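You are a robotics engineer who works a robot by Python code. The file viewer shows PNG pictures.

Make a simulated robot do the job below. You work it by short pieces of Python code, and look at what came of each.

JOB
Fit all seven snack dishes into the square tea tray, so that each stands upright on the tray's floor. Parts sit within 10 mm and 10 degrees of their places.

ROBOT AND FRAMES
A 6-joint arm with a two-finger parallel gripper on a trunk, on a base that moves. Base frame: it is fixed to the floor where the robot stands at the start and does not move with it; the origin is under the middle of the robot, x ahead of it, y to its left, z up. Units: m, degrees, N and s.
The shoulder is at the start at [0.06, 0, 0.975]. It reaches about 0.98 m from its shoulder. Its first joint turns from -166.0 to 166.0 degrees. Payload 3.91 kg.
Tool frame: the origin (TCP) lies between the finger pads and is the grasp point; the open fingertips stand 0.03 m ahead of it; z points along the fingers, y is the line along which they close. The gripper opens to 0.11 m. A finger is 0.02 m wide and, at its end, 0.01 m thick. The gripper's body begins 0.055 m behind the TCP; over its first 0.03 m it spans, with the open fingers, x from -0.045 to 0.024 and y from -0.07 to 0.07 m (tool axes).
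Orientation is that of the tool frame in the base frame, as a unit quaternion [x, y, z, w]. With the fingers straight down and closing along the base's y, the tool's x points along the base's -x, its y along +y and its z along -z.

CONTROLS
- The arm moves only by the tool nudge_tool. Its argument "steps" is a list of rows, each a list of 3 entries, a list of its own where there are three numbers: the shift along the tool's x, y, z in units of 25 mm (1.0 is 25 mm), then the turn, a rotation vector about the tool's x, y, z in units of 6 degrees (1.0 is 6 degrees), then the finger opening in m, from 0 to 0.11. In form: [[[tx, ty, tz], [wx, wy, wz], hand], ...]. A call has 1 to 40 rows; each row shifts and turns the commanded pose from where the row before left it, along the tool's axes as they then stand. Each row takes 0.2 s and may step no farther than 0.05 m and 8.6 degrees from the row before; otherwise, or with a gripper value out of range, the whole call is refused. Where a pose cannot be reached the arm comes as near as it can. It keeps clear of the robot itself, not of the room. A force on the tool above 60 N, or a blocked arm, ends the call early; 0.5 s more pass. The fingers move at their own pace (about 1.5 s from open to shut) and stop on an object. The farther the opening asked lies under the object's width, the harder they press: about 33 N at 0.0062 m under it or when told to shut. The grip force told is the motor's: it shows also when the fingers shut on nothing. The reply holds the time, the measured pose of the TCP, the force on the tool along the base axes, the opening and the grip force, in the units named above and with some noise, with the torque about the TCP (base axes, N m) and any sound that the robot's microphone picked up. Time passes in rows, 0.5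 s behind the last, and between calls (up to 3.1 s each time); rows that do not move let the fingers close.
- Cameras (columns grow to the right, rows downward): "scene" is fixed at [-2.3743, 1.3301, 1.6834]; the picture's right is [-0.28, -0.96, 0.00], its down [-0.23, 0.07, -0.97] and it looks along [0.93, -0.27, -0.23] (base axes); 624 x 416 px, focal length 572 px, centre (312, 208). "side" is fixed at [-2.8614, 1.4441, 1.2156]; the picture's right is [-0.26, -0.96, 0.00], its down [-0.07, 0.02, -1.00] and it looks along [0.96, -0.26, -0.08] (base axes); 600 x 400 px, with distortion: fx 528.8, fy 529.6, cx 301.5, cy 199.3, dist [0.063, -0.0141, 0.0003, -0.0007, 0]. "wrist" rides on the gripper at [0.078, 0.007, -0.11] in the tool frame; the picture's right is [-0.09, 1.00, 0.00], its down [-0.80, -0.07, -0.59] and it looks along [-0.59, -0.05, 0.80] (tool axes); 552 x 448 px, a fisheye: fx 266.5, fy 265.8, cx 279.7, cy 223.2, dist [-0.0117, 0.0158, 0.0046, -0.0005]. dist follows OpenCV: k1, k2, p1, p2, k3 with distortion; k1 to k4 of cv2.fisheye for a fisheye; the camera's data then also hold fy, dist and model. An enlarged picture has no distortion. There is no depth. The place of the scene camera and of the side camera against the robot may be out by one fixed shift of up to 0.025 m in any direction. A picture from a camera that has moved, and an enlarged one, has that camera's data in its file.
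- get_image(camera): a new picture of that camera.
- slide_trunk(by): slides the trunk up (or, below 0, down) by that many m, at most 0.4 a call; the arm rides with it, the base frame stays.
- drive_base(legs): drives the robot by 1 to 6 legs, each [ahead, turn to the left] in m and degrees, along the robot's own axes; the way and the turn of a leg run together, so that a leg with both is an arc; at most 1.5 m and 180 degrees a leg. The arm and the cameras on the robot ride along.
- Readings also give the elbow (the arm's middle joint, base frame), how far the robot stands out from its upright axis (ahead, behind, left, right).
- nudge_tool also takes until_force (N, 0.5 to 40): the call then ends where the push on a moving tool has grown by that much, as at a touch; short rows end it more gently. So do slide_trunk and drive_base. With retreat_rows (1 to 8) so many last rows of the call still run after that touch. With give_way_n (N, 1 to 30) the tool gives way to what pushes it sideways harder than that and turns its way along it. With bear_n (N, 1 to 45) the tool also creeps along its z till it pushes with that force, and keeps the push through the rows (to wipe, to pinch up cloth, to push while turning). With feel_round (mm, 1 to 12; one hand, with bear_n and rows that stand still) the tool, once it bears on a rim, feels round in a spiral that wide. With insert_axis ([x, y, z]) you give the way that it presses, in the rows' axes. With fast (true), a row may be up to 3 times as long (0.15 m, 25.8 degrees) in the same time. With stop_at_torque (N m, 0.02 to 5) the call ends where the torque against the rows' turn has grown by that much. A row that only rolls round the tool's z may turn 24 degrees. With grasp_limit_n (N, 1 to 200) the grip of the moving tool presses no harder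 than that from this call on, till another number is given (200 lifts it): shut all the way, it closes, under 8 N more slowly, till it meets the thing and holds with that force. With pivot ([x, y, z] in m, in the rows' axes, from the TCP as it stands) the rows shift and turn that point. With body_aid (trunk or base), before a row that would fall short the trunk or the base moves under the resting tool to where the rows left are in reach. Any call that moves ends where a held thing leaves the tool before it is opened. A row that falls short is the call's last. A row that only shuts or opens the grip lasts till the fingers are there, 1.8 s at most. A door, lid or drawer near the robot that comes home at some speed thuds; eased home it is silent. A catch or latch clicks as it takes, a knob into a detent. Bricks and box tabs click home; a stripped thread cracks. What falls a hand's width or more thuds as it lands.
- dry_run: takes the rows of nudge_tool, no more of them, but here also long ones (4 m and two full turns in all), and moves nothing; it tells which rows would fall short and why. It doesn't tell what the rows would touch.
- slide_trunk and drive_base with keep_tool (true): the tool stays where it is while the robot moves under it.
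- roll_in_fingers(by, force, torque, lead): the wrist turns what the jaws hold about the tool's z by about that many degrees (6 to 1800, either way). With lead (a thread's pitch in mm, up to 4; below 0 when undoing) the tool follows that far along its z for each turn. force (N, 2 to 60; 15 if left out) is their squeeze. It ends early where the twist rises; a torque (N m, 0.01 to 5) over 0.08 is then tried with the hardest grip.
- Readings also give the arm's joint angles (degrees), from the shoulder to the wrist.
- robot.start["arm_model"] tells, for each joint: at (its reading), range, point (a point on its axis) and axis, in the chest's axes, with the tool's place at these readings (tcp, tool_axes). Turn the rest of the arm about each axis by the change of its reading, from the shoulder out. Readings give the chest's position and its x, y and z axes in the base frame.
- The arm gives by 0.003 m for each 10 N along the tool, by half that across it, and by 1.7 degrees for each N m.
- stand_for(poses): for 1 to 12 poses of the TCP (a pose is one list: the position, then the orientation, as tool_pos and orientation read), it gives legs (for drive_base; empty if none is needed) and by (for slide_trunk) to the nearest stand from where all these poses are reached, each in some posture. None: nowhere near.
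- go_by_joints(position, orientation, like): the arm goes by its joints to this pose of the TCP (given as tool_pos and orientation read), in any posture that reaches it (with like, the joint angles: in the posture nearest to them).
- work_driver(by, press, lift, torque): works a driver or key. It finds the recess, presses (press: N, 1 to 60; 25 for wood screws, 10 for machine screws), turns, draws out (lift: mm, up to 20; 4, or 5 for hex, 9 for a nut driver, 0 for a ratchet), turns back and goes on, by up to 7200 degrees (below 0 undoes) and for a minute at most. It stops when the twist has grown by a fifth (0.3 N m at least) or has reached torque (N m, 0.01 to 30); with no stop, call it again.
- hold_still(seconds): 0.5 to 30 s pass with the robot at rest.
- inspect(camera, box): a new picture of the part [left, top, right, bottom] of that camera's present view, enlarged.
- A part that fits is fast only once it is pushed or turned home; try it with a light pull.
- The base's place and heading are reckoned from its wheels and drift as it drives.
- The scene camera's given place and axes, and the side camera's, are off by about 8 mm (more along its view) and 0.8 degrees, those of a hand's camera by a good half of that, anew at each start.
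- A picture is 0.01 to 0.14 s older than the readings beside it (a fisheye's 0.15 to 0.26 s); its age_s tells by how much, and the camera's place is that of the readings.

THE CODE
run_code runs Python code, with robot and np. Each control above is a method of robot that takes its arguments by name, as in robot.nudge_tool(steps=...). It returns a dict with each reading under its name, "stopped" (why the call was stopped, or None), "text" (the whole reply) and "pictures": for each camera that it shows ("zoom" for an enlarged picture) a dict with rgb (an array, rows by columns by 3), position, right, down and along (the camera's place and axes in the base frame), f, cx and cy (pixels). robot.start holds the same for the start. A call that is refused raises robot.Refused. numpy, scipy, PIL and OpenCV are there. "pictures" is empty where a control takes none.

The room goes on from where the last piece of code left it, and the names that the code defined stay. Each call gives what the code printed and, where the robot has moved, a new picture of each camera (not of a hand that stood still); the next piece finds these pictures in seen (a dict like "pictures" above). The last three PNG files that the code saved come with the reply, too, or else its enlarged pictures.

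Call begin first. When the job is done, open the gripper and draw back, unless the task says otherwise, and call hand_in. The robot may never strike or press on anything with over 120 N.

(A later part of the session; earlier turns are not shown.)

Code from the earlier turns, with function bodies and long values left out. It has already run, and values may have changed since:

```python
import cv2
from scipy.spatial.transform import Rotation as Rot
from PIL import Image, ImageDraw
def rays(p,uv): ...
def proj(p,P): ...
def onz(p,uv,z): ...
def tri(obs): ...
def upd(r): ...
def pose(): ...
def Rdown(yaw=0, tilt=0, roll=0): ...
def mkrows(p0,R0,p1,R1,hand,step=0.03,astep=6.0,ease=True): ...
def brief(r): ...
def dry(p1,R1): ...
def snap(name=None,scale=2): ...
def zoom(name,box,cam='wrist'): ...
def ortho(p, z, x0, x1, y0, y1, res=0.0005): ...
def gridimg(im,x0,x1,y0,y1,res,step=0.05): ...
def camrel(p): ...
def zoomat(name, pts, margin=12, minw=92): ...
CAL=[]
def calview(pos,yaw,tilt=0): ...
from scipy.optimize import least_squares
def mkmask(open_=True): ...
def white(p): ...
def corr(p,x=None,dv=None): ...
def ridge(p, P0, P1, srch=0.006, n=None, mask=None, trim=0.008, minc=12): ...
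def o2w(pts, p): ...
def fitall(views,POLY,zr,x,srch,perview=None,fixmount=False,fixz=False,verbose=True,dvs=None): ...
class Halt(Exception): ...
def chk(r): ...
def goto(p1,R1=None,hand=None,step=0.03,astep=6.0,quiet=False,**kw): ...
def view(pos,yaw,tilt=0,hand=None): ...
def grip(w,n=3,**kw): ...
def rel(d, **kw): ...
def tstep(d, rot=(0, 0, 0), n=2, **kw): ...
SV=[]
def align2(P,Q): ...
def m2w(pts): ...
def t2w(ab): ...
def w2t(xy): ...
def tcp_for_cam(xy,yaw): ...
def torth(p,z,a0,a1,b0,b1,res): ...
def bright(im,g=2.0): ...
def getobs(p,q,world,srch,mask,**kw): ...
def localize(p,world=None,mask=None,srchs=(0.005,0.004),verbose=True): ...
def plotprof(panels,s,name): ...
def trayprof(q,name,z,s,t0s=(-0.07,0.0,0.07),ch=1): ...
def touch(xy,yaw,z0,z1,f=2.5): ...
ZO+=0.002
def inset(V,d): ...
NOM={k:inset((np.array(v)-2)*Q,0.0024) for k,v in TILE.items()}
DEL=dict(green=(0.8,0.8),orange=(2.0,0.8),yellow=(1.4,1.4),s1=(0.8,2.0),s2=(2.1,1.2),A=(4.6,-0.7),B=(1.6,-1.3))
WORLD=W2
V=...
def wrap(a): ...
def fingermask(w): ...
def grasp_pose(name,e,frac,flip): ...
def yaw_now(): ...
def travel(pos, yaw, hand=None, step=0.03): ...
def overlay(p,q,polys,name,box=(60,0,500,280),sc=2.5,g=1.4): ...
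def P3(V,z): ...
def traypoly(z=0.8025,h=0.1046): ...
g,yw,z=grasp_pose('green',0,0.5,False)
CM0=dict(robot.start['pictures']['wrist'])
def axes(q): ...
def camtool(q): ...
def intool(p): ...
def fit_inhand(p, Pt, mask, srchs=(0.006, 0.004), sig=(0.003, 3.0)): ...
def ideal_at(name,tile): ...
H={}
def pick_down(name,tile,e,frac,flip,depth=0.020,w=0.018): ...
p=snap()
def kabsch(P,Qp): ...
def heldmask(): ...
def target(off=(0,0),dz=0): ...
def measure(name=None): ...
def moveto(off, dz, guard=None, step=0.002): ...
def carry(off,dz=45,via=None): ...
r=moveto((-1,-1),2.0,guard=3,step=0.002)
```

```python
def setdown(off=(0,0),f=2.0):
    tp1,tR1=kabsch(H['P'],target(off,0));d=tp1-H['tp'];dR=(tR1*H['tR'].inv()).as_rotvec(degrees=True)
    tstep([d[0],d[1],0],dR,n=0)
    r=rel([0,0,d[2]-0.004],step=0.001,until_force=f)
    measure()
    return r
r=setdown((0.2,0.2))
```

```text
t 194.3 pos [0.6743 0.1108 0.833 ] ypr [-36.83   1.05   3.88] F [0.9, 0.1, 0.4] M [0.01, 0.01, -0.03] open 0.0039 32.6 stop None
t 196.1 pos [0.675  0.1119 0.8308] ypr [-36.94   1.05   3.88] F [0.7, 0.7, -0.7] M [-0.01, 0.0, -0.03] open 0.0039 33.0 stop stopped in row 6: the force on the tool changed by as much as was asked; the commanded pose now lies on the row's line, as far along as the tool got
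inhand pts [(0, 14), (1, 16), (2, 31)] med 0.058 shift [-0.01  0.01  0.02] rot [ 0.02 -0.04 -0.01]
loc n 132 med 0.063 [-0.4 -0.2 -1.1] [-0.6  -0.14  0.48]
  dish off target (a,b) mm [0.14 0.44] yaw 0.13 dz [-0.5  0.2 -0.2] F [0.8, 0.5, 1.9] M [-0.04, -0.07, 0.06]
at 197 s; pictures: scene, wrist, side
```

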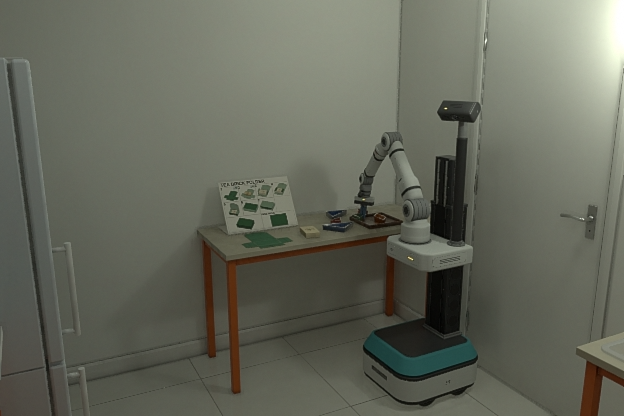

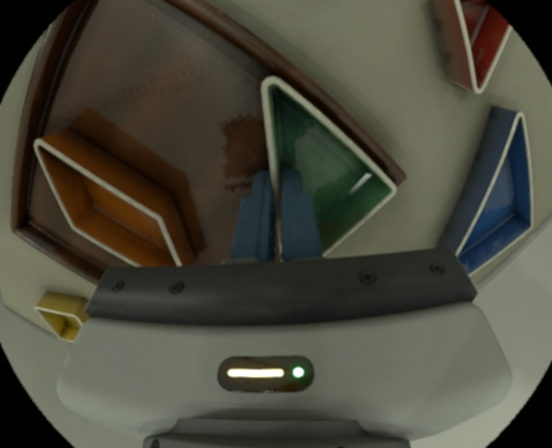

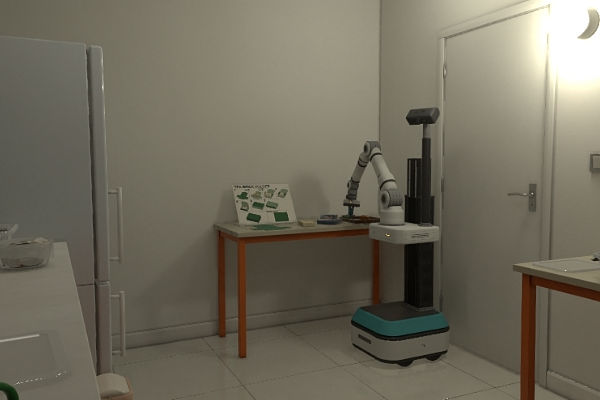

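```python
def release(w=0.014):
    grip(w,4)
    p0,R0=pose();goto(p0+R0.apply([0,0,-0.03]),R0,step=0.008,quiet=True)
    WORLD[H['name']]=(H['Pw'][:,:2].copy(),ZO);PLACED[H['name']]=H['tile']
    p0,R0=pose();goto([p0[0],p0[1],0.92],Rdown(yaw_now()),quiet=True)
PLACED={}
def refit(views,names,w):
    # joint fit: rigid 2D pose of each named dish + per view corrections, anchored on the other dishes
    mask=fingermask(w);dvs=np.zeros((len(views),6))
    for k in names:
        if k in PLACED: WORLD[k]=(ideal_at(k,PLACED[k])[:,:2],WORLD[k][1])
    for s_ in (0.0016 if False else 0.004,0.003):
        OB=[getobs(p,corr(p,None,dv),WORLD,s_,mask) for p,dv in zip(views,dvs) if white(p) is not None]
        def mv(k,x,P):
            if k not in names:return P
            i=names.index(k);c=np.r_[WORLD[k][0].mean(0),0];d=x[i*3:i*3+3]
            return Rot.from_rotvec([0,0,d[2]]).apply(P-c)+c+[d[0],d[1],0]
        def res(x):
            R=[];D=x[3*len(names):].reshape(-1,6)
            for p,dv,ob in zip(views,D,OB):
                q=corr(p,None,dv);M=axes(q);o=q['position']
                for k,e,a,b,dc in ob:
                    n=np.cross(mv(k,x,a)-o,mv(k,x,b)-o);R.append(dc@M@n/np.linalg.norm(n)*266)
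                R.append(dv/np.array([0.001]*3+[np.radians(0.12)]*3)*0.5)
            R.append(x[:3*len(names)]*20)
            return np.concatenate(R)
        so=least_squares(res,np.r_[np.zeros(3*len(names)),dvs.ravel()],loss='soft_l1',f_scale=0.4,x_scale=0.001,max_nfev=15)
        dvs=so.x[3*len(names):].reshape(-1,6)
        new={k:(mv(k,so.x,P3(*WORLD[k]))[:,:2],WORLD[k][1]) for k in names};WORLD.update(new)
    print('refit med',np.median(np.abs(so.fun)).round(3))
    for k in names:
        if k in PLACED:
            t=PLACED[k];V=w2t(WORLD[k][0]);th,_,_=align2(NOM[t],V)
            print(' ',k,t,'shift from tile',((V.mean(0)-NOM[t].mean(0))*1000).round(2),'wanted',DEL[t],'yaw',np.degrees(th).round(2))
    return dvs
release()
vs=[view([*t2w([0.06,0.06]),0.96],-37),view([*t2w([0.05,0.06]),0.95],8)]
dvs=refit(vs,['green'],0.014)
p=vs[-1];overlay(p,corr(p,None,dvs[-1]),[(P3(*v),'red') for v in WORLD.values()]+[(traypoly(),'cyan')],'v1.png')
```

```text
t 197.8 pos [0.6753 0.1118 0.8306] ypr [-37.19   1.1    3.98] F [-0.4, 0.8, 0.7] M [0.0, -0.03, 0.0] open 0.0139 0.0 stop None
refit med 0.073
  green green shift from tile [0.9  1.39] wanted (0.8, 0.8) yaw -0.25
at 204 s; pictures: scene, wrist, side, v1.png
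```

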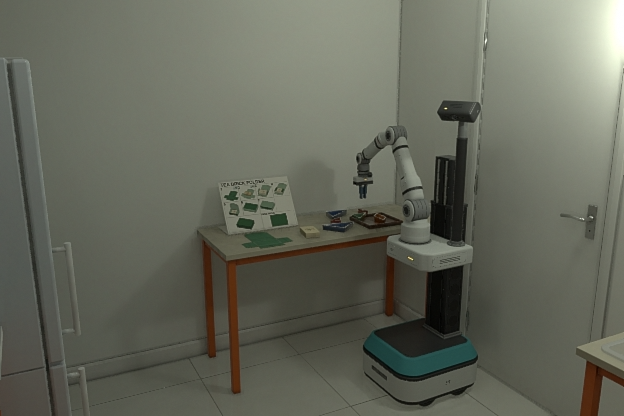

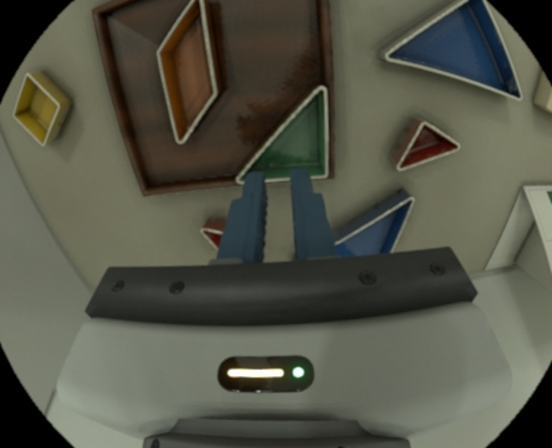

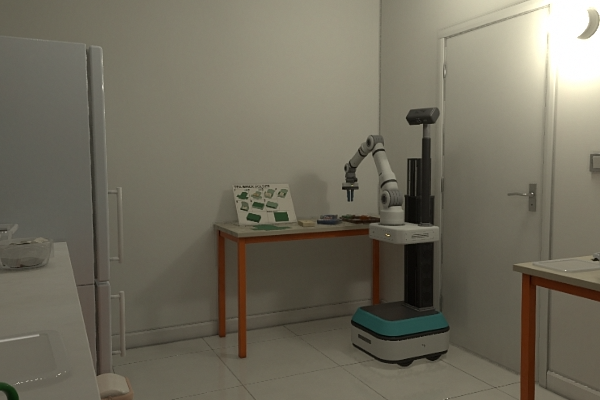

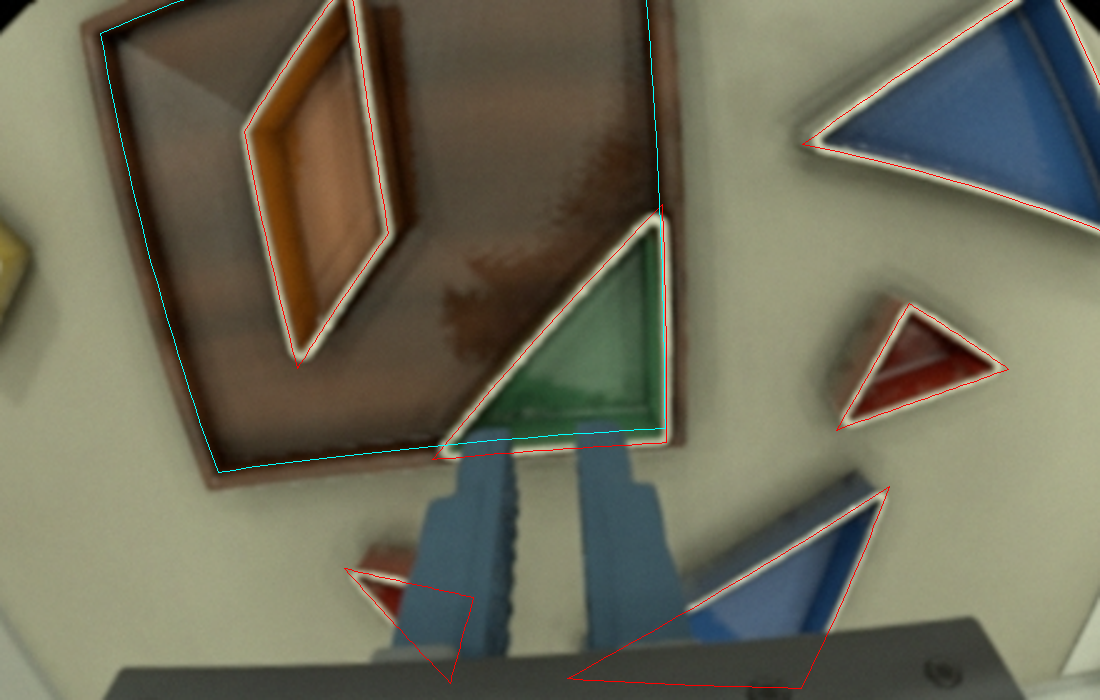

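```python
def rimmask(q,polys,mask,th=5):
    m=mask.copy()
    for P in polys:
        for i in range(len(P)):
            uv=proj(q,np.linspace(P[i],P[(i+1)%len(P)],20))
            if np.abs(uv).max()<5000: cv2.polylines(m,[uv.round().astype(np.int32)],False,0,th)
    return m
def getobs(p,q,world,srch,mask,**kw):
    obs=[]
    if mask is None: mask=np.ones(p['rgb'].shape[:2],np.uint8)
    for k,(V,z) in world.items():
        mk=rimmask(q,[P3(*v) for kk,v in world.items() if kk!=k],mask)
        for e in range(len(V)):
            a=np.r_[V[e],z];b=np.r_[V[(e+1)%len(V)],z]
            uv=ridge(q,a,b,srch,mask=mk,**kw)
            if len(uv)>=3:
                cam=dict(p);cam['right'],cam['down'],cam['along']=np.eye(3)
                obs.append((k,e,a,b,rays(cam,uv)))
    return obs
def Rg(yaw,roll): return Rot.from_euler('ZYX',[yaw,0,roll],degrees=True)*Rot.from_quat([0,1,0,0])
def pick(name,tile,e,frac,flip,depth=0.020,w=0.018,roll=3.4):
    g,yw,z=grasp_pose(name,e,frac,flip);sg=-1 if flip else 1
    R1=Rg(yw,sg*roll);t1=np.r_[g,z]-R1.apply([0,-sg*0.0009*depth/0.02,0.03-depth]);print('grasp',t1,yw)
    th=t1+R1.apply([0,0,-0.045])
    p0,_=pose();y0=yaw_now()
    if abs(yw-y0)>150: goto([*(p0[:2]+th[:2])/2,0.92],Rdown((y0+yw)/2),hand=w,quiet=True)
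    goto([th[0],th[1],0.91],R1,hand=w,quiet=True);goto(th,R1,step=0.015,quiet=True)
    upd(robot.hold_still(seconds=0.6));p=snap();dv=localize(p,mask=fingermask(w));tp,tR=camtool(corr(p,None,dv))
    d=th-tp;dR=(R1*tR.inv()).as_rotvec(degrees=True);print('corr',d*1000,dR)
    tstep(d,dR,n=0)
    r=rel(t1-th,step=0.006,until_force=3)
    if r['stopped']:raise Halt('touch on the way down')
    upd(robot.hold_still(seconds=0.5));p=snap();dv=localize(p,mask=fingermask(w));tp,tR=camtool(corr(p,None,dv))
    H.clear();H.update(name=name,tile=tile,e=e)
    H['P0']=fit_inhand(p,tR.inv().apply(ideal_at(name,tile)-tp),fingermask(w),sig=(0.0005,0.3));print(H['P0']*1000)
    grip(0.0,4,grasp_limit_n=35)
    rel([0,0,0.02],step=0.005)
    r=upd(robot.hold_still(seconds=1));brief(r)
    P=H['P0'].copy();P[:,1]+=-sg*0.0009-(P[e,1]+P[(e+1)%len(P),1])/2
    p=snap();H['P']=fit_inhand(p,P,fingermask(0.004),sig=(0.001,1.0));print(H['P']*1000)
    overlay(p,intool(p),[(H['P'],'red')],'v1.png')
    WORLD.pop(name)
pick('orange','orange',1,0.3,False)
```

```text
grasp [0.6218 0.0074 0.8302] 8.055141281703357
loc n 198 med 0.109 [-0.4  0.1  0. ] [ 0.   -0.07  0.  ]
corr [ 1.3813  1.6976 -0.2901] [-0.206   0.0234  0.2054]
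t 208.2 pos [0.623  0.0055 0.8746] ypr [7.81 0.35 3.24] F [0.7, 0.0, 0.7] M [0.01, 0.02, -0.02] open 0.0179 0.0 stop None
t 210.6 pos [0.6219 0.0064 0.8304] ypr [7.92 0.24 3.12] F [-0.1, 0.5, -0.1] M [0.01, 0.0, 0.03] open 0.0179 0.0 stop None
loc n 120 med 0.104 [-0.6  0.4 -0.3] [ 0.07  0.07 -0.04]
inhand pts [(0, 22), (1, 23), (3, 32)] med 0.086 shift [-0.27  0.17  0.95] rot [ 0.09 -0.03  0.06]
[[ 76.0929  47.1985  14.2076]
 [ 28.8608   0.2587  11.3338]
 [-68.21     0.492   10.9538]
 [-20.9779  47.4318  13.8277]]
t 212.4 pos [0.6201 0.0076 0.8314] ypr [ 7.92 -0.01  3.45] F [-0.2, 0.1, 1.4] M [0.13, -0.02, 0.07] open 0.0032 33.3 stop None
t 214.0 pos [0.6214 0.0073 0.8506] ypr [7.92 0.24 3.12] F [-0.5, -0.3, -1.0] M [-0.02, -0.05, -0.03] open 0.0032 32.7 stop None
t 215.0 pos [0.6214 0.0072 0.8506] ypr [7.92 0.13 3.11] F [-0.4, 0.2, -1.4] M [-0.01, 0.0, 0.04] open 0.0032 33.3 stop None
inhand pts [(0, 22), (2, 5), (3, 32)] med 0.043 shift [-0.97  0.66 -0.03] rot [0.06 0.2  0.59]
[[ 74.6484  47.3599  13.9665]
 [ 27.8922  -0.0605  11.2021]
 [-69.1765  -0.8258  11.1535]
 [-22.4203  46.5945  13.918 ]]
at 215 s; pictures: scene, wrist, side, v1.png
```

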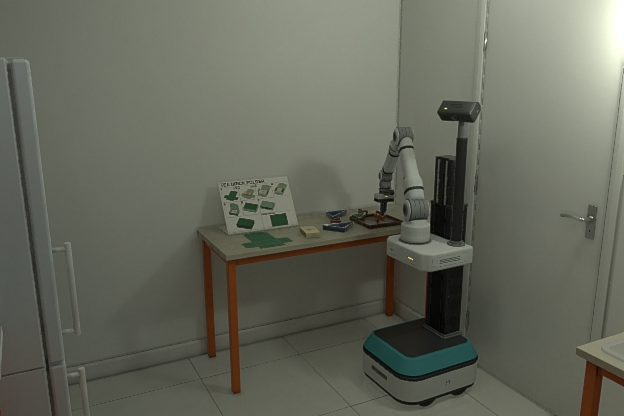

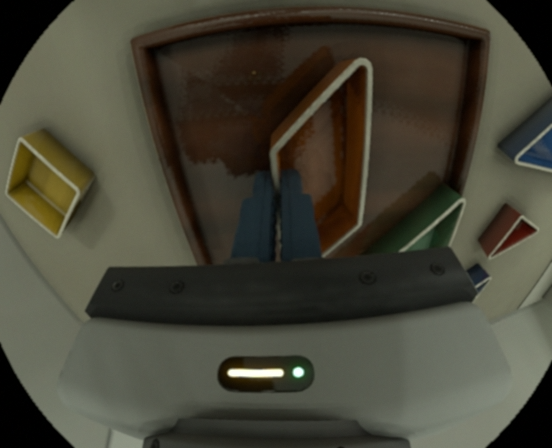

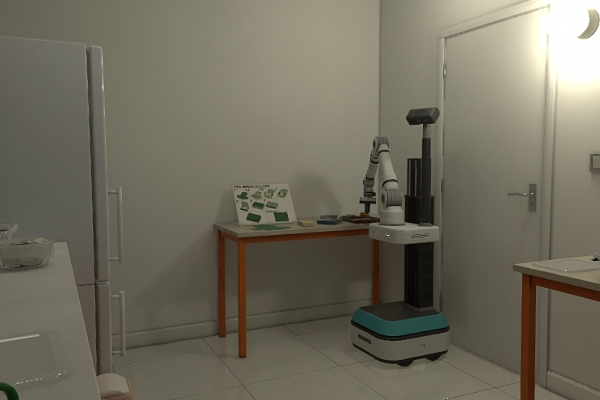

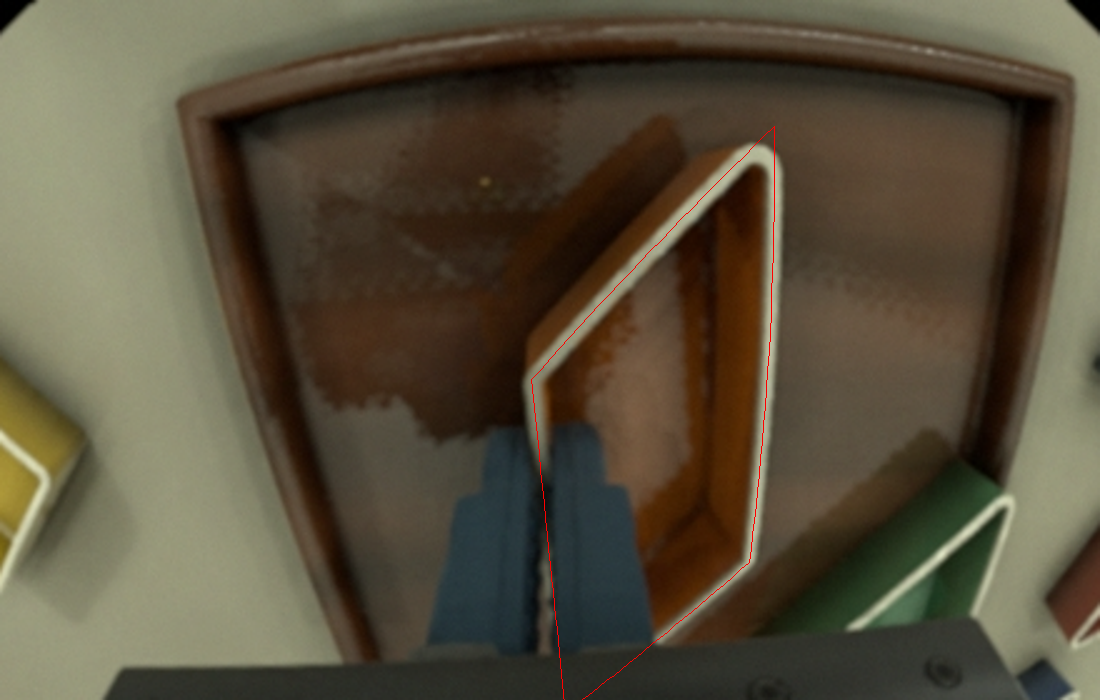

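```python
def measure(name=None,refit_hand=True):
    r=upd(robot.hold_still(seconds=0.7));p=snap()
    dv=localize(p,mask=heldmask(),srchs=(0.004,0.003));q=corr(p,None,dv);tp,tR=camtool(q)
    if refit_hand:
        H['P']=fit_inhand(p,H['P'],rimmask(q,[P3(*v) for v in WORLD.values()],fingermask(0.004)),srchs=(0.003,),sig=(0.0005,0.5))
    Pw=tR.apply(H['P'])+tp;H.update(tp=tp,tR=tR,Pw=Pw,p=p,dv=dv)
    th,tt,Rm=align2(NOM[H['tile']],w2t(Pw[:,:2]))
    d=(w2t(Pw[:,:2]).mean(0)-NOM[H['tile']].mean(0))*1000
    H['off']=d-DEL[H['tile']]
    print('  dish off target (a,b) mm',H['off'].round(2),'yaw',np.degrees(th).round(2),'dz',((Pw[:,2]-ZO)*1000).round(1),'F',r['force'],'M',r['moment'])
    if name: overlay(p,q,[(P3(*v),'red') for v in WORLD.values()]+[(traypoly(),'cyan'),(Pw,'yellow')],name)
DEL['orange']=(2.3,1.1)
carry((-1,-8),dz=36)
measure()
r=moveto((-1,-8),2.5,guard=3,step=0.004)
if r['stopped']:raise Halt('touch')
measure()
r=moveto((-0.7,-1.2),2.0,guard=3,step=0.002)
measure('v1.png')
```

```text
t 218.8 pos [0.6005 0.0943 0.8679] ypr [ 8.26 -0.03  3.56] F [0.6, -0.5, -1.3] M [-0.02, 0.0, 0.01] open 0.0032 32.8 stop None
loc n 118 med 0.05 [ 0.4  0.2 -0.5] [ 0.01 -0.04  0.01]
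inhand pts [(0, 22), (2, 3), (3, 31)] med 0.086 shift [0.16 0.1  0.19] rot [0.01 0.02 0.04]
  dish off target (a,b) mm [-0.73 -6.68] yaw -0.03 dz [35.3 35.2 35.3 35.4] F [-0.4, 0.1, -0.6] M [-0.04, -0.04, 0.03]
t 221.9 pos [0.6011 0.0904 0.8343] ypr [8.95 0.1  3.11] F [0.3, -0.8, -0.7] M [0.01, -0.01, -0.01] open 0.0032 32.9 stop None
loc n 66 med 0.069 [ 0.2  0.1 -1.2] [ 0.01 -0.   -0.01]
inhand pts [(0, 22), (2, 5), (3, 32)] med 0.084 shift [-0.18 -0.14  0.15] rot [0.01 0.   0.02]
  dish off target (a,b) mm [-0.81 -9.52] yaw 0.41 dz [1.6 1.7 1.3 1.2] F [-1.1, -0.8, -1.2] M [-0.01, -0.02, 0.0]
t 224.3 pos [0.5992 0.0993 0.8339] ypr [ 8.37 -0.02  3.45] F [0.1, -0.5, -1.2] M [-0.06, -0.02, -0.04] open 0.0032 33.0 stop None
loc n 61 med 0.055 [-1.2 -0.1 -0.6] [-0.03  0.01  0.04]
inhand pts [(0, 22), (3, 32)] med 0.042 shift [-0.01 -0.    0.  ] rot [-0.05 -0.06 -0.01]
  dish off target (a,b) mm [-1.08 -1.23] yaw -0.13 dz [2.9 2.8 2.9 2.9] F [-0.9, -0.6, -0.4] M [-0.02, 0.02, 0.01]
at 225 s; pictures: scene, wrist, side, v1.png
```

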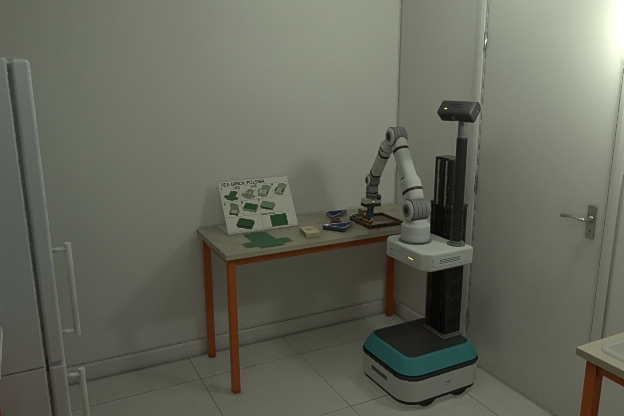

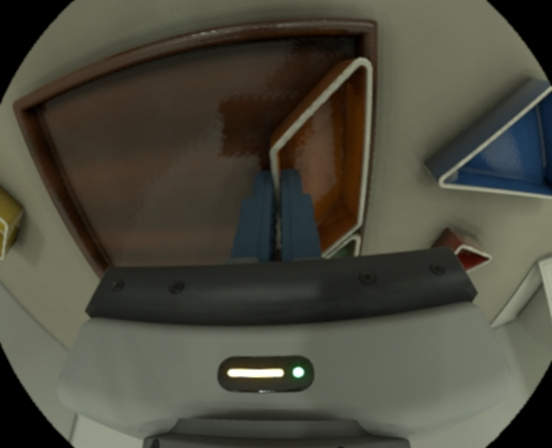

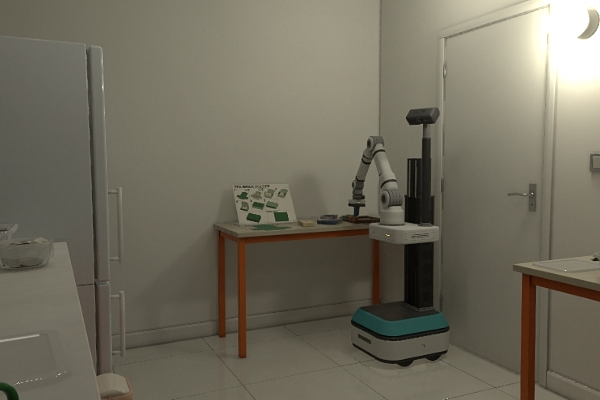

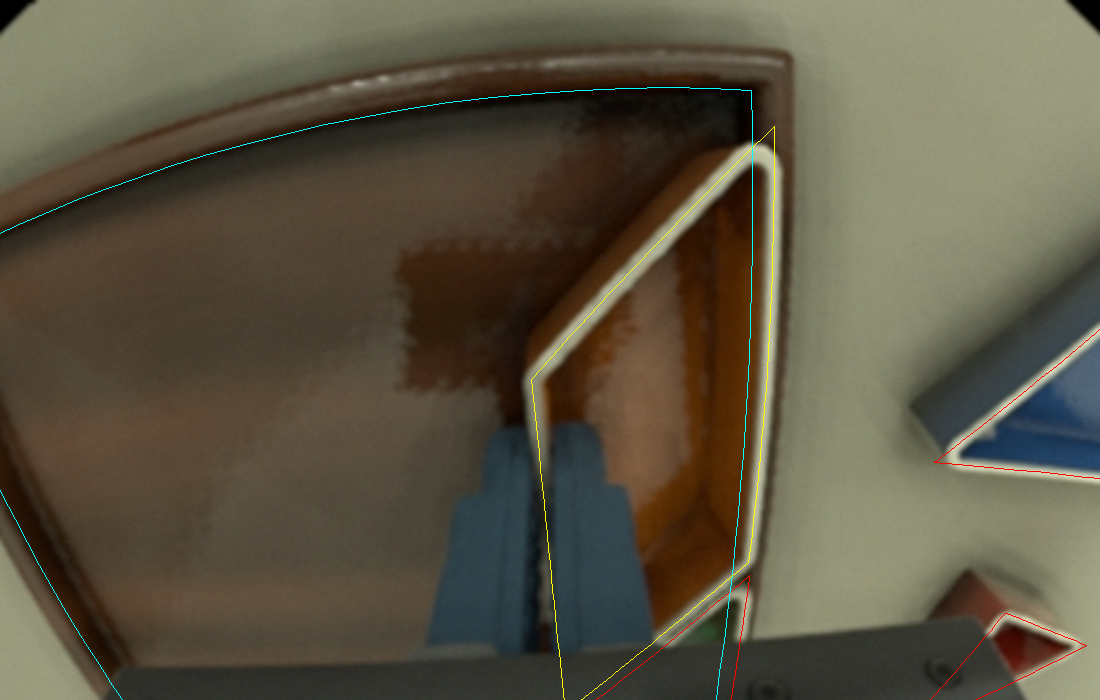

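```python
r=setdown((0,0))
pz=zoom('seam',[290,180,382,272])
Image.fromarray(bright(pz['rgb'],1.6)).save('m.png')
```

```text
t 225.6 pos [0.6012 0.1013 0.8347] ypr [ 8.37 -0.02  3.45] F [0.4, -0.7, -0.5] M [-0.03, -0.02, -0.02] open 0.0032 32.7 stop None
t 227.1 pos [0.601  0.1015 0.8308] ypr [ 8.49 -0.03  3.45] F [-0.3, -0.6, 0.5] M [0.11, 0.15, -0.02] open 0.0032 33.0 stop stopped in row 5: the force on the tool changed by as much as was asked; the commanded pose now lies on the row's line, as far along as the tool got
loc n 60 med 0.055 [0.2 0.1 0.2] [ 0.02 -0.02 -0.04]
inhand pts [(0, 22), (3, 32)] med 0.046 shift [-0.03 -0.04  0.  ] rot [-0.03 -0.03  0.01]
  dish off target (a,b) mm [ 1.09 -0.55] yaw -0.1 dz [-0.3 -0.4 -0.3 -0.2] F [0.7, -0.1, -0.1] M [0.02, 0.01, -0.02]
at 228 s; pictures: scene, wrist, side, m.png
```

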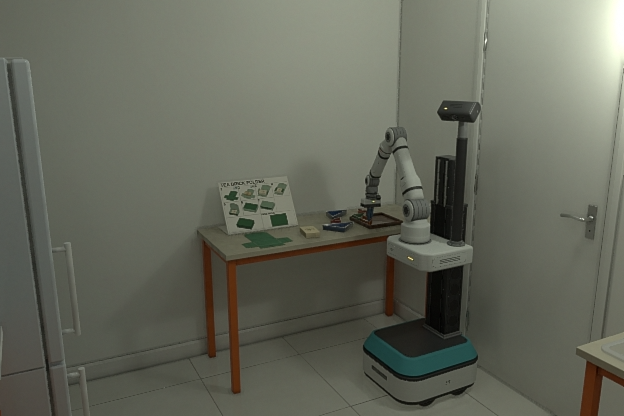

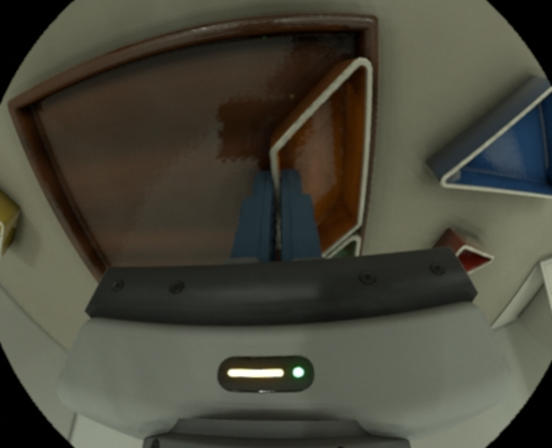

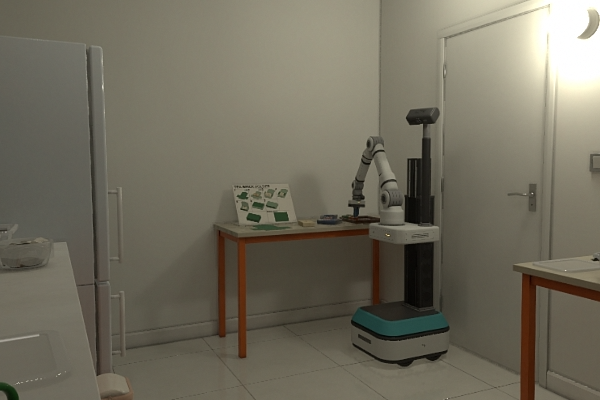

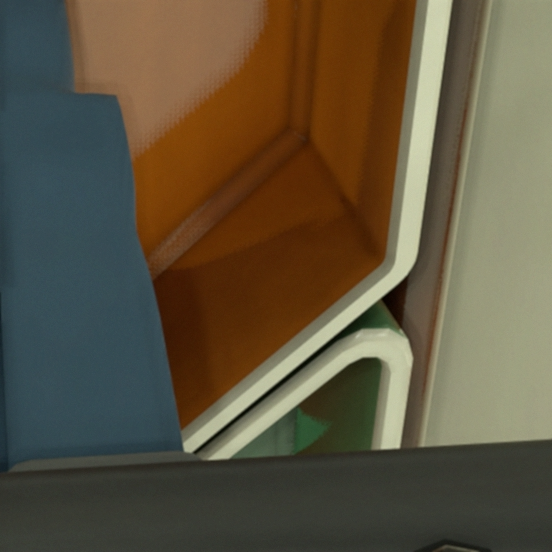

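```python
release()
vs=[view([*t2w([0.02,0.05]),0.96],8),view([*t2w([0.04,0.03]),0.96],-45)]
dvs=refit(vs,['orange','green'],0.014)
p=vs[0];overlay(p,corr(p,None,dvs[0]),[(P3(*v),'red') for v in WORLD.values()]+[(traypoly(),'cyan')],'v0.png')
pick('red2','s1',2,0.35,False)
```

```text
t 229.0 pos [0.6011 0.1013 0.8306] ypr [ 8.37 -0.02  3.45] F [0.1, 0.6, 0.4] M [0.02, 0.0, -0.01] open 0.0141 0.1 stop None
refit med 0.084
  orange orange shift from tile [3.83 0.41] wanted (2.3, 1.1) yaw 0.21
  green green shift from tile [0.64 1.41] wanted (0.8, 0.8) yaw 0.02
grasp [0.8062 0.0622 0.8197] -102.68916835382127
loc n 125 med 0.103 [ 0.8  0.  -0. ] [0.01 0.11 0.03]
corr [-1.4755  2.2971  0.0358] [-0.1129 -0.0318  0.0297]
t 240.3 pos [0.804  0.0631 0.8645] ypr [-102.75    0.06    3.42] F [-0.8, 0.6, 0.3] M [-0.01, 0.0, -0.02] open 0.0181 0.2 stop None
t 242.6 pos [0.8059 0.0624 0.8194] ypr [-102.59    0.1     3.9 ] F [0.6, -0.3, -0.3] M [0.0, -0.03, -0.03] open 0.0181 0.1 stop None
loc n 83 med 0.154 [ 2.2 -0.2  0.3] [0.03 0.26 0.01]
inhand pts [(0, 14), (1, 16), (2, 13)] med 0.14 shift [ 0.74 -0.17 -1.16] rot [-0.04 -0.15  0.25]
[[-41.4236  -0.9017   9.0627]
 [ 23.3133  64.7125  13.3047]
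 [ 23.8204  -0.4028   9.2089]]
t 244.5 pos [0.8059 0.0623 0.8196] ypr [-102.91    0.2     3.97] F [-0.7, -0.3, 0.3] M [0.0, -0.06, -0.03] open 0.0032 32.7 stop None
t 246.2 pos [0.8058 0.0627 0.8403] ypr [-102.75    0.04    3.99] F [0.4, 0.0, -0.3] M [0.01, 0.01, 0.02] open 0.0032 33.2 stop None
t 247.2 pos [0.8059 0.0628 0.8403] ypr [-102.68    0.04    3.99] F [0.2, -0.4, -0.5] M [-0.01, -0.01, -0.02] open 0.0032 33.1 stop None
inhand pts [(0, 14), (1, 18)] med 0.082 shift [-0.   -0.21  0.01] rot [ 0.01 -0.62  0.14]
[[-41.4045  -1.466    8.6286]
 [ 23.1193  64.3087  13.5728]
 [ 23.8326  -0.8046   9.4756]]
at 247 s; pictures: scene, wrist, side, v0.png, v1.png
```

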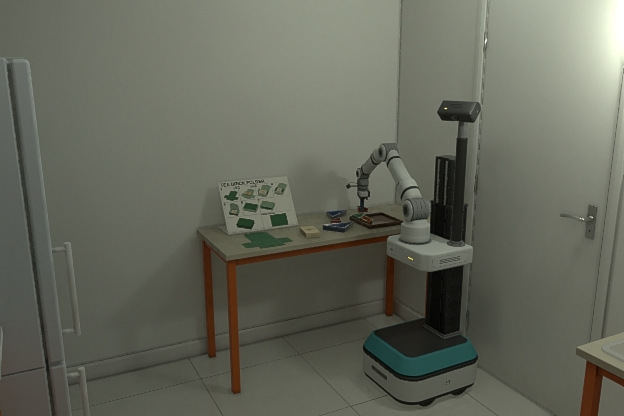

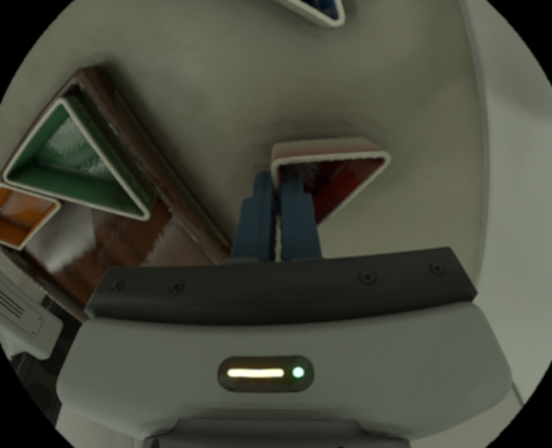

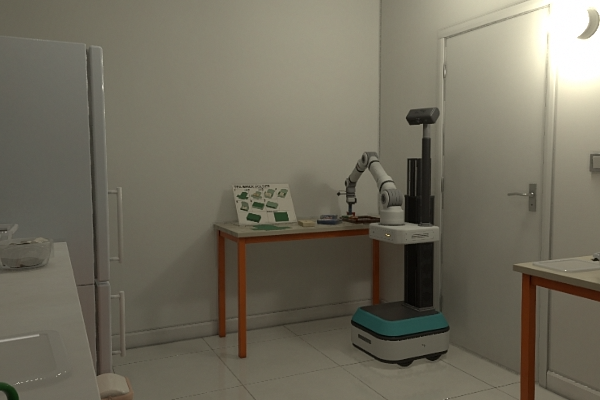

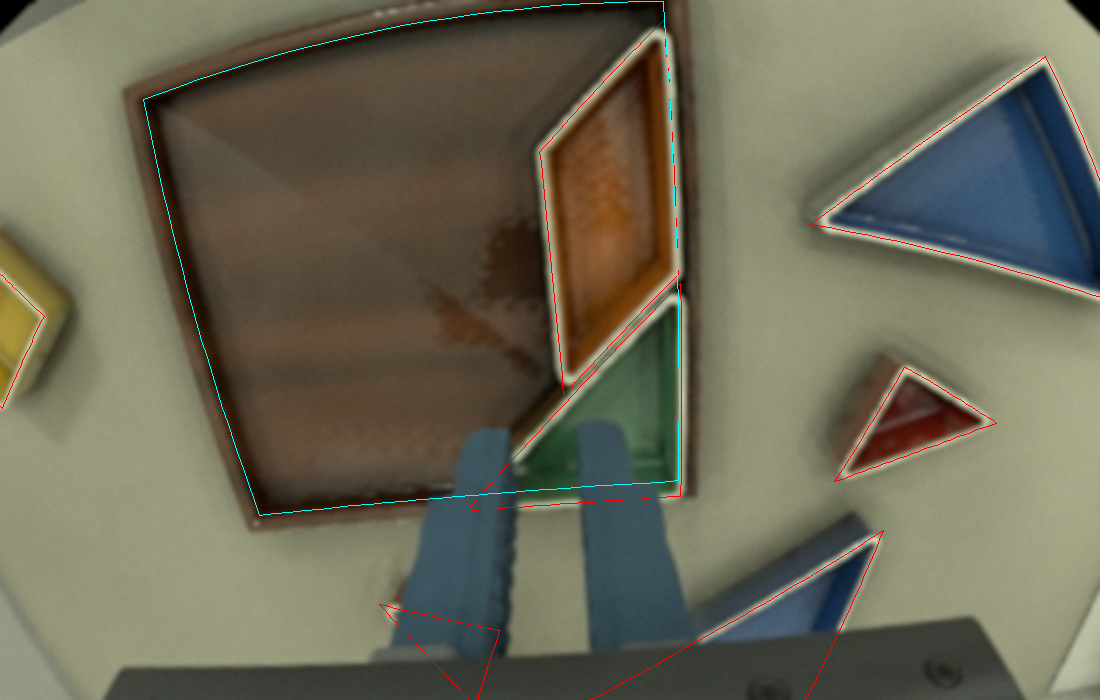

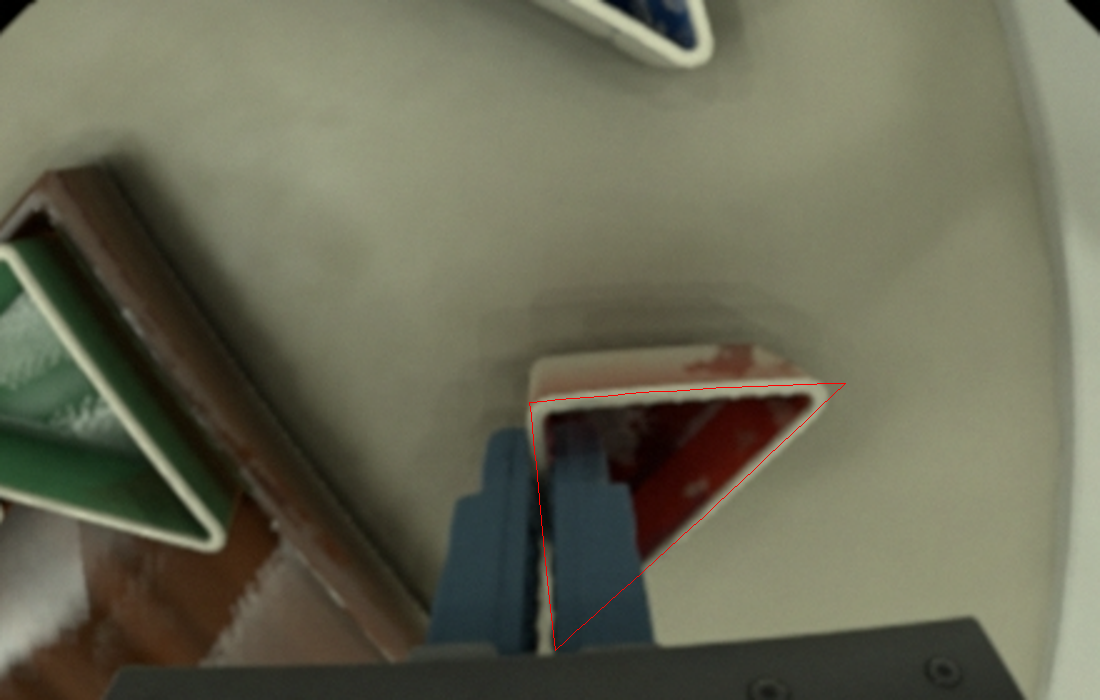

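```python
DEL['s1']=(0.9,2.2)
def place(o1,o2,name='v1.png'):
    carry(o1,dz=36)
    measure()
    r=moveto(o1,3,guard=3,step=0.004)
    if r['stopped']:raise Halt('touch')
    measure()
    r=moveto(o2,2.2,guard=3,step=0.002)
    measure(name)
place((-6,0),(-1,0))
```

```text
t 252.4 pos [ 0.7047 -0.0083  0.8662] ypr [-36.23   0.74   3.37] F [-0.4, -0.1, -1.1] M [0.0, 0.0, 0.02] open 0.0032 33.3 stop None
loc n 114 med 0.082 [ 1.  -0.4  0.9] [0.03 0.   0.01]
inhand pts [(0, 17), (1, 19)] med 0.043 shift [-0.03 -0.23  0.  ] rot [ 0.07 -0.02 -0.15]
  dish off target (a,b) mm [-5.32 -1.26] yaw 0.36 dz [36.2 36.2 36.4] F [-0.4, 0.8, -0.6] M [-0.01, 0.0, -0.03]
t 255.4 pos [ 0.7062 -0.0056  0.8326] ypr [-36.7    0.83   3.59] F [0.4, -0.5, -0.8] M [0.01, 0.01, -0.01] open 0.0032 33.2 stop None
loc n 78 med 0.08 [ 1.3  0.  -2. ] [ 0.07 -0.03 -0.03]
inhand pts [(0, 18), (1, 18)] med 0.056 shift [ 0.16 -0.57  0.01] rot [-0.02  0.06  0.05]
  dish off target (a,b) mm [-5.34  0.06] yaw -0.18 dz [2.6 2.6 2.8] F [0.2, 0.3, -0.8] M [0.01, 0.0, 0.0]
t 257.2 pos [ 0.7078 -0.0053  0.8319] ypr [-36.74   0.5    4.06] F [-0.7, 0.9, 0.3] M [-0.01, -0.04, -0.01] open 0.0032 33.6 stop None
loc n 81 med 0.074 [ 0.2  0.2 -0.5] [-0.03  0.05  0.06]
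inhand pts [(0, 18), (1, 18)] med 0.061 shift [-0.05  0.29 -0.  ] rot [ 0.06 -0.11 -0.12]
  dish off target (a,b) mm [-1.28  0.59] yaw -0.07 dz [1.9 2.1 1.6] F [0.2, 0.6, -0.1] M [-0.03, -0.04, 0.01]
at 258 s; pictures: scene, wrist, side, v1.png
```

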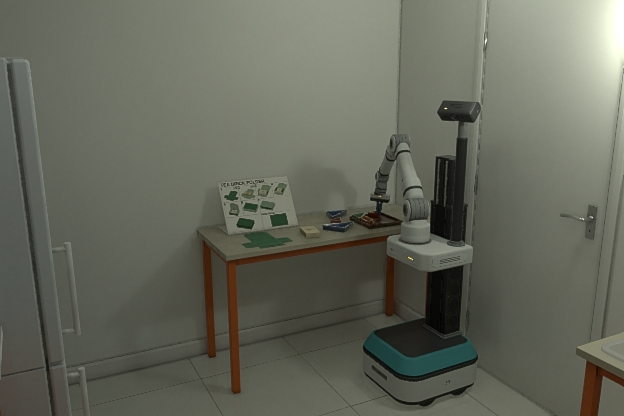

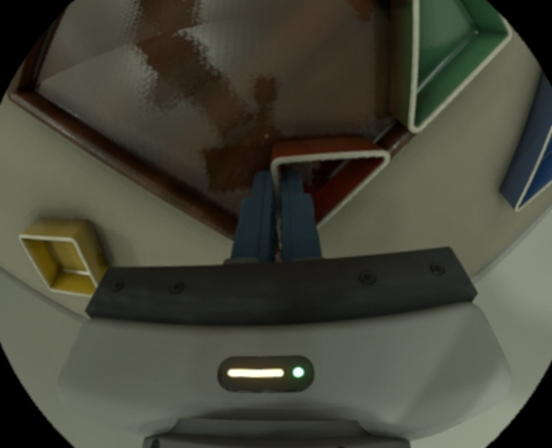

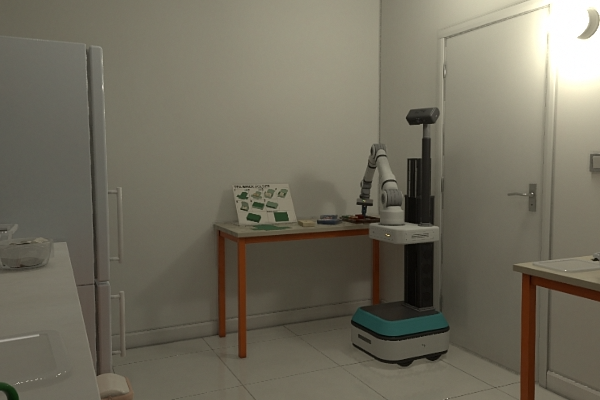

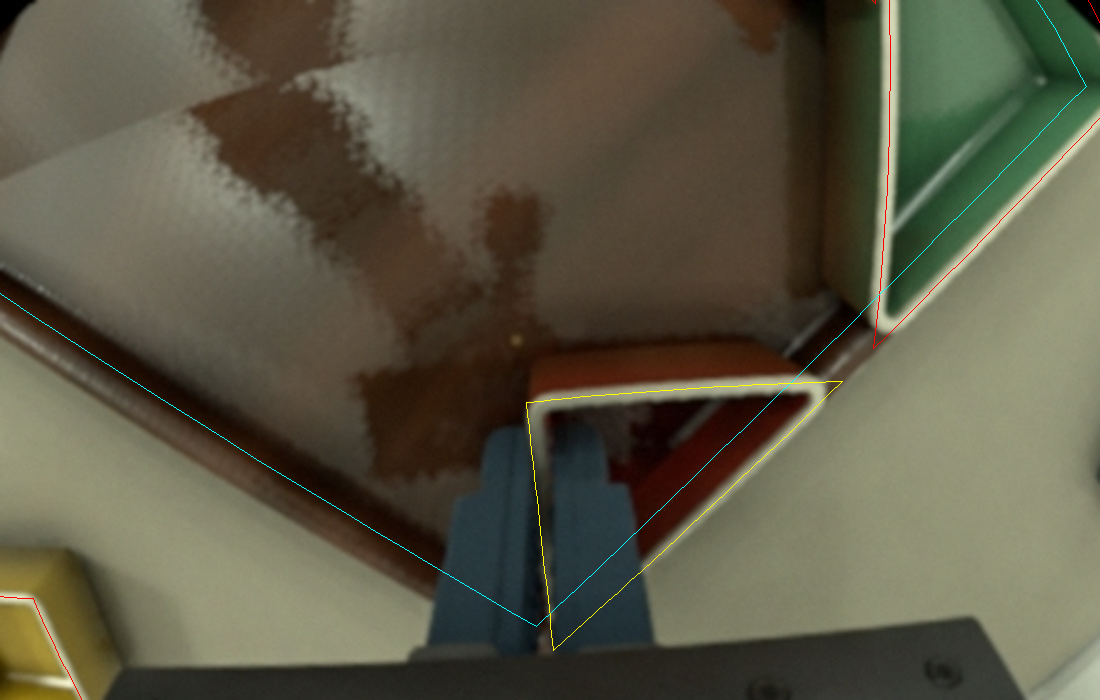

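```python
def setdown(off=(0,0),f=2.0,gain=0.7):
    tp1,tR1=kabsch(H['P'],target(off,0));d=tp1-H['tp'];dR=(tR1*H['tR'].inv()).as_rotvec(degrees=True)
    tstep([d[0]*gain,d[1]*gain,0],dR*gain,n=0)
    r=rel([0,0,d[2]-0.004],step=0.001,until_force=f)
    measure()
    dz=(H['Pw'][:,2]-ZO).mean()
    if not r['stopped'] or dz>0.0015: raise Halt('not on the floor')
    return r
setdown((0,0))
release()
vs=[view([*t2w([0.06,-0.03]),0.96],-20),view([*t2w([0.05,-0.06]),0.96],-70)]
dvs=refit(vs,['orange','green','red2'],0.014)
p=vs[0];overlay(p,corr(p,None,dvs[0]),[(P3(*v),'red') for v in WORLD.values()]+[(traypoly(),'cyan')],'v0.png')
# yellow: its edge 1 (-46.5 deg) becomes the tile's edge 0 (-37.1 deg)
V,z=WORLD['yellow'];WORLD['yellow']=(np.roll(V,-1,0),z)
pick('yellow','yellow',0,0.5,False)
```

```text
t 258.5 pos [ 0.7094 -0.006   0.8323] ypr [-36.7    0.9    3.44] F [-0.4, -0.1, -1.2] M [-0.02, -0.02, 0.0] open 0.0032 33.5 stop None
t 259.6 pos [ 0.7094 -0.0061  0.8322] ypr [-36.59   0.79   3.48] F [0.2, 0.0, 0.1] M [-0.05, -0.03, -0.02] open 0.0032 33.0 stop stopped in row 3: the force on the tool changed by as much as was asked; the commanded pose now lies on the row's line, as far along as the tool got
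loc n 81 med 0.096 [-0.4 -1.6 -0.5] [-0.02  0.02 -0.06]
inhand pts [(0, 18), (1, 18)] med 0.053 shift [ 0.1  -0.08  0.  ] rot [-0.03  0.02  0.08]
  dish off target (a,b) mm [0.01 0.11] yaw -0.13 dz [1.8 1.6 1.8] F [0.2, 0.6, 0.0] M [0.03, -0.04, -0.02]
Traceback (most recent call last):
  File "code44", line 10, in <module>
    setdown((0,0))
    ~~~~~~~^^^^^^^
  File "code44", line 8, in setdown
    if not r['stopped'] or dz>0.0015: raise Halt('not on the floor')
                                      ^^^^^^^^^^^^^^^^^^^^^^^^^^^^^^
Halt: not on the floor
at 260 s; pictures: scene, wrist, side
```

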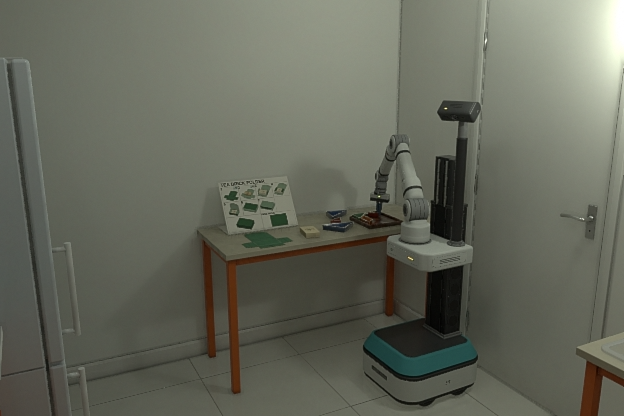

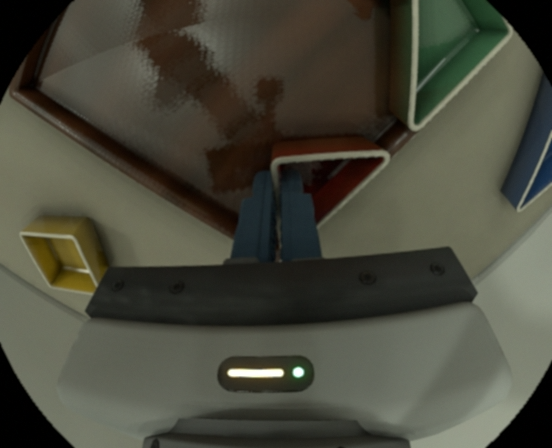

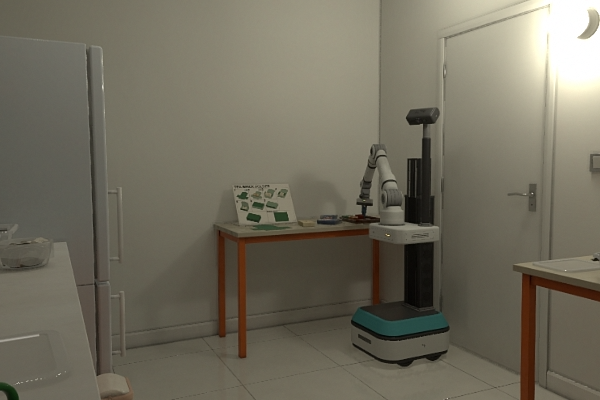

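```python
for i in range(3):
    r=tstep([0,0,-0.001],n=5)
    if r['force'][2]>1.5:break
measure()
```

```text
t 261.5 pos [ 0.7094 -0.0061  0.8321] ypr [-36.59   0.79   3.48] F [-0.1, 0.0, 0.1] M [0.03, -0.08, -0.05] open 0.0032 32.6 stop None
t 262.8 pos [ 0.7094 -0.0061  0.832 ] ypr [-36.74   0.72   3.63] F [-0.2, 0.2, 2.4] M [0.07, -0.05, 0.02] open 0.0032 32.9 stop None
loc n 82 med 0.087 [-0.3 -1.6 -0.6] [-0.01  0.01 -0.05]
inhand pts [(0, 18), (1, 18)] med 0.044 shift [-0.    0.02 -0.  ] rot [ 0.   -0.   -0.01]
  dish off target (a,b) mm [0.07 0.09] yaw -0.11 dz [1.8 1.6 1.7] F [-0.6, 1.0, 2.8] M [0.07, -0.1, 0.03]
at 264 s; pictures: scene, wrist, side
```

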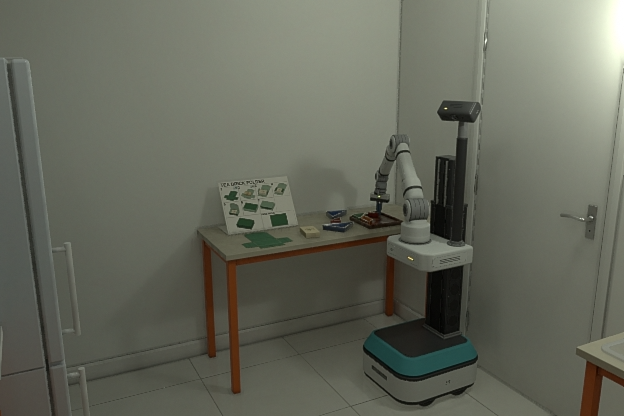

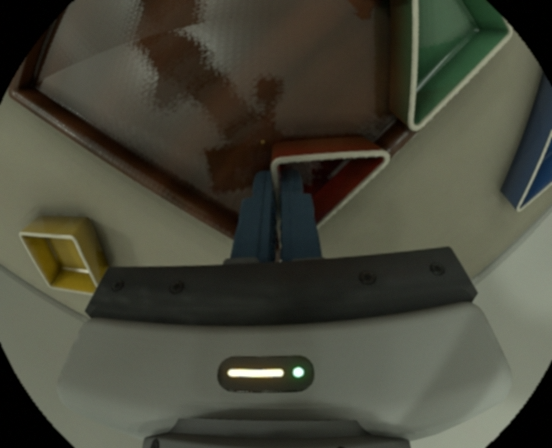

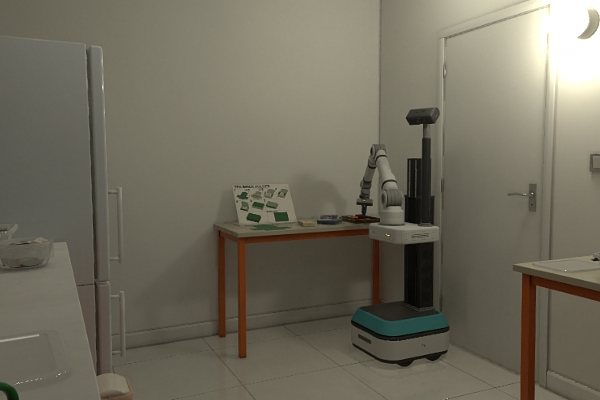

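```python
tstep([0,0,0.0007],n=0)
release()
vs=[view([*t2w([0.06,-0.03]),0.94],-20),view([*t2w([0.05,-0.06]),0.94],-80),view([*t2w([0.09,-0.03]),0.94],80)]
dvs=refit(vs,['orange','green','red2'],0.014)
def fit3d(views,dvs,name,w,srch=0.003):
    P0=P3(*WORLD[name]);c=P0.mean(0);OB=[]
    for p,dv in zip(views,dvs):
        q=corr(p,None,dv)
        OB+=[(q,o) for o in getobs(p,q,WORLD,srch,fingermask(w)) if o[0]==name]
    T=lambda x,P:Rot.from_rotvec(x[3:]).apply(P-c)+c+x[:3]
    def res(x):
        R=[]
        for q,(k,e,a,b,dc) in OB:
            n=np.cross(T(x,a)-q['position'],T(x,b)-q['position']);R.append(dc@axes(q)@n/np.linalg.norm(n)*266)
        return np.concatenate(R+[x*10])
    so=least_squares(res,np.zeros(6),loss='soft_l1',f_scale=0.4,x_scale=0.001)
    print(name,'rim z - expected (mm)',((T(so.x,P0)[:,2]-ZO)*1000).round(2),'edges',sorted(set(o[1] for q,o in OB)))
for k in PLACED: fit3d(vs,dvs,k,0.014)
p=vs[0];overlay(p,corr(p,None,dvs[0]),[(P3(*v),'red') for v in WORLD.values()]+[(traypoly(),'cyan')],'v0.png')
pz=zoomat('r',P3(*WORLD['red2']),margin=25);Image.fromarray(bright(pz['rgb'],1.6)).save('m.png')
```

```text
t 263.8 pos [ 0.7095 -0.0061  0.832 ] ypr [-36.74   0.72   3.63] F [0.0, -0.4, 2.8] M [0.0, -0.05, 0.01] open 0.0032 32.7 stop None
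t 265.2 pos [ 0.7107 -0.0051  0.8302] ypr [-36.74   0.72   3.63] F [-0.1, -0.3, 0.2] M [-0.03, -0.01, -0.02] open 0.0141 0.1 stop None
refit med 0.089
  orange orange shift from tile [2.75 0.33] wanted (2.3, 1.1) yaw -0.11
  green green shift from tile [0.42 1.3 ] wanted (0.8, 0.8) yaw -0.01
  red2 s1 shift from tile [1.38 2.24] wanted (0.9, 2.2) yaw -0.15
green rim z - expected (mm) [ 0.4  -0.29 -0.74] edges [0, 1, 2]
orange rim z - expected (mm) [ 0.3  -0.1  -0.44 -0.04] edges [0, 1, 3]
red2 rim z - expected (mm) [-0.8  -0.74  0.38] edges [0, 1, 2]
at 277 s; pictures: scene, wrist, side, v0.png, m.png
```

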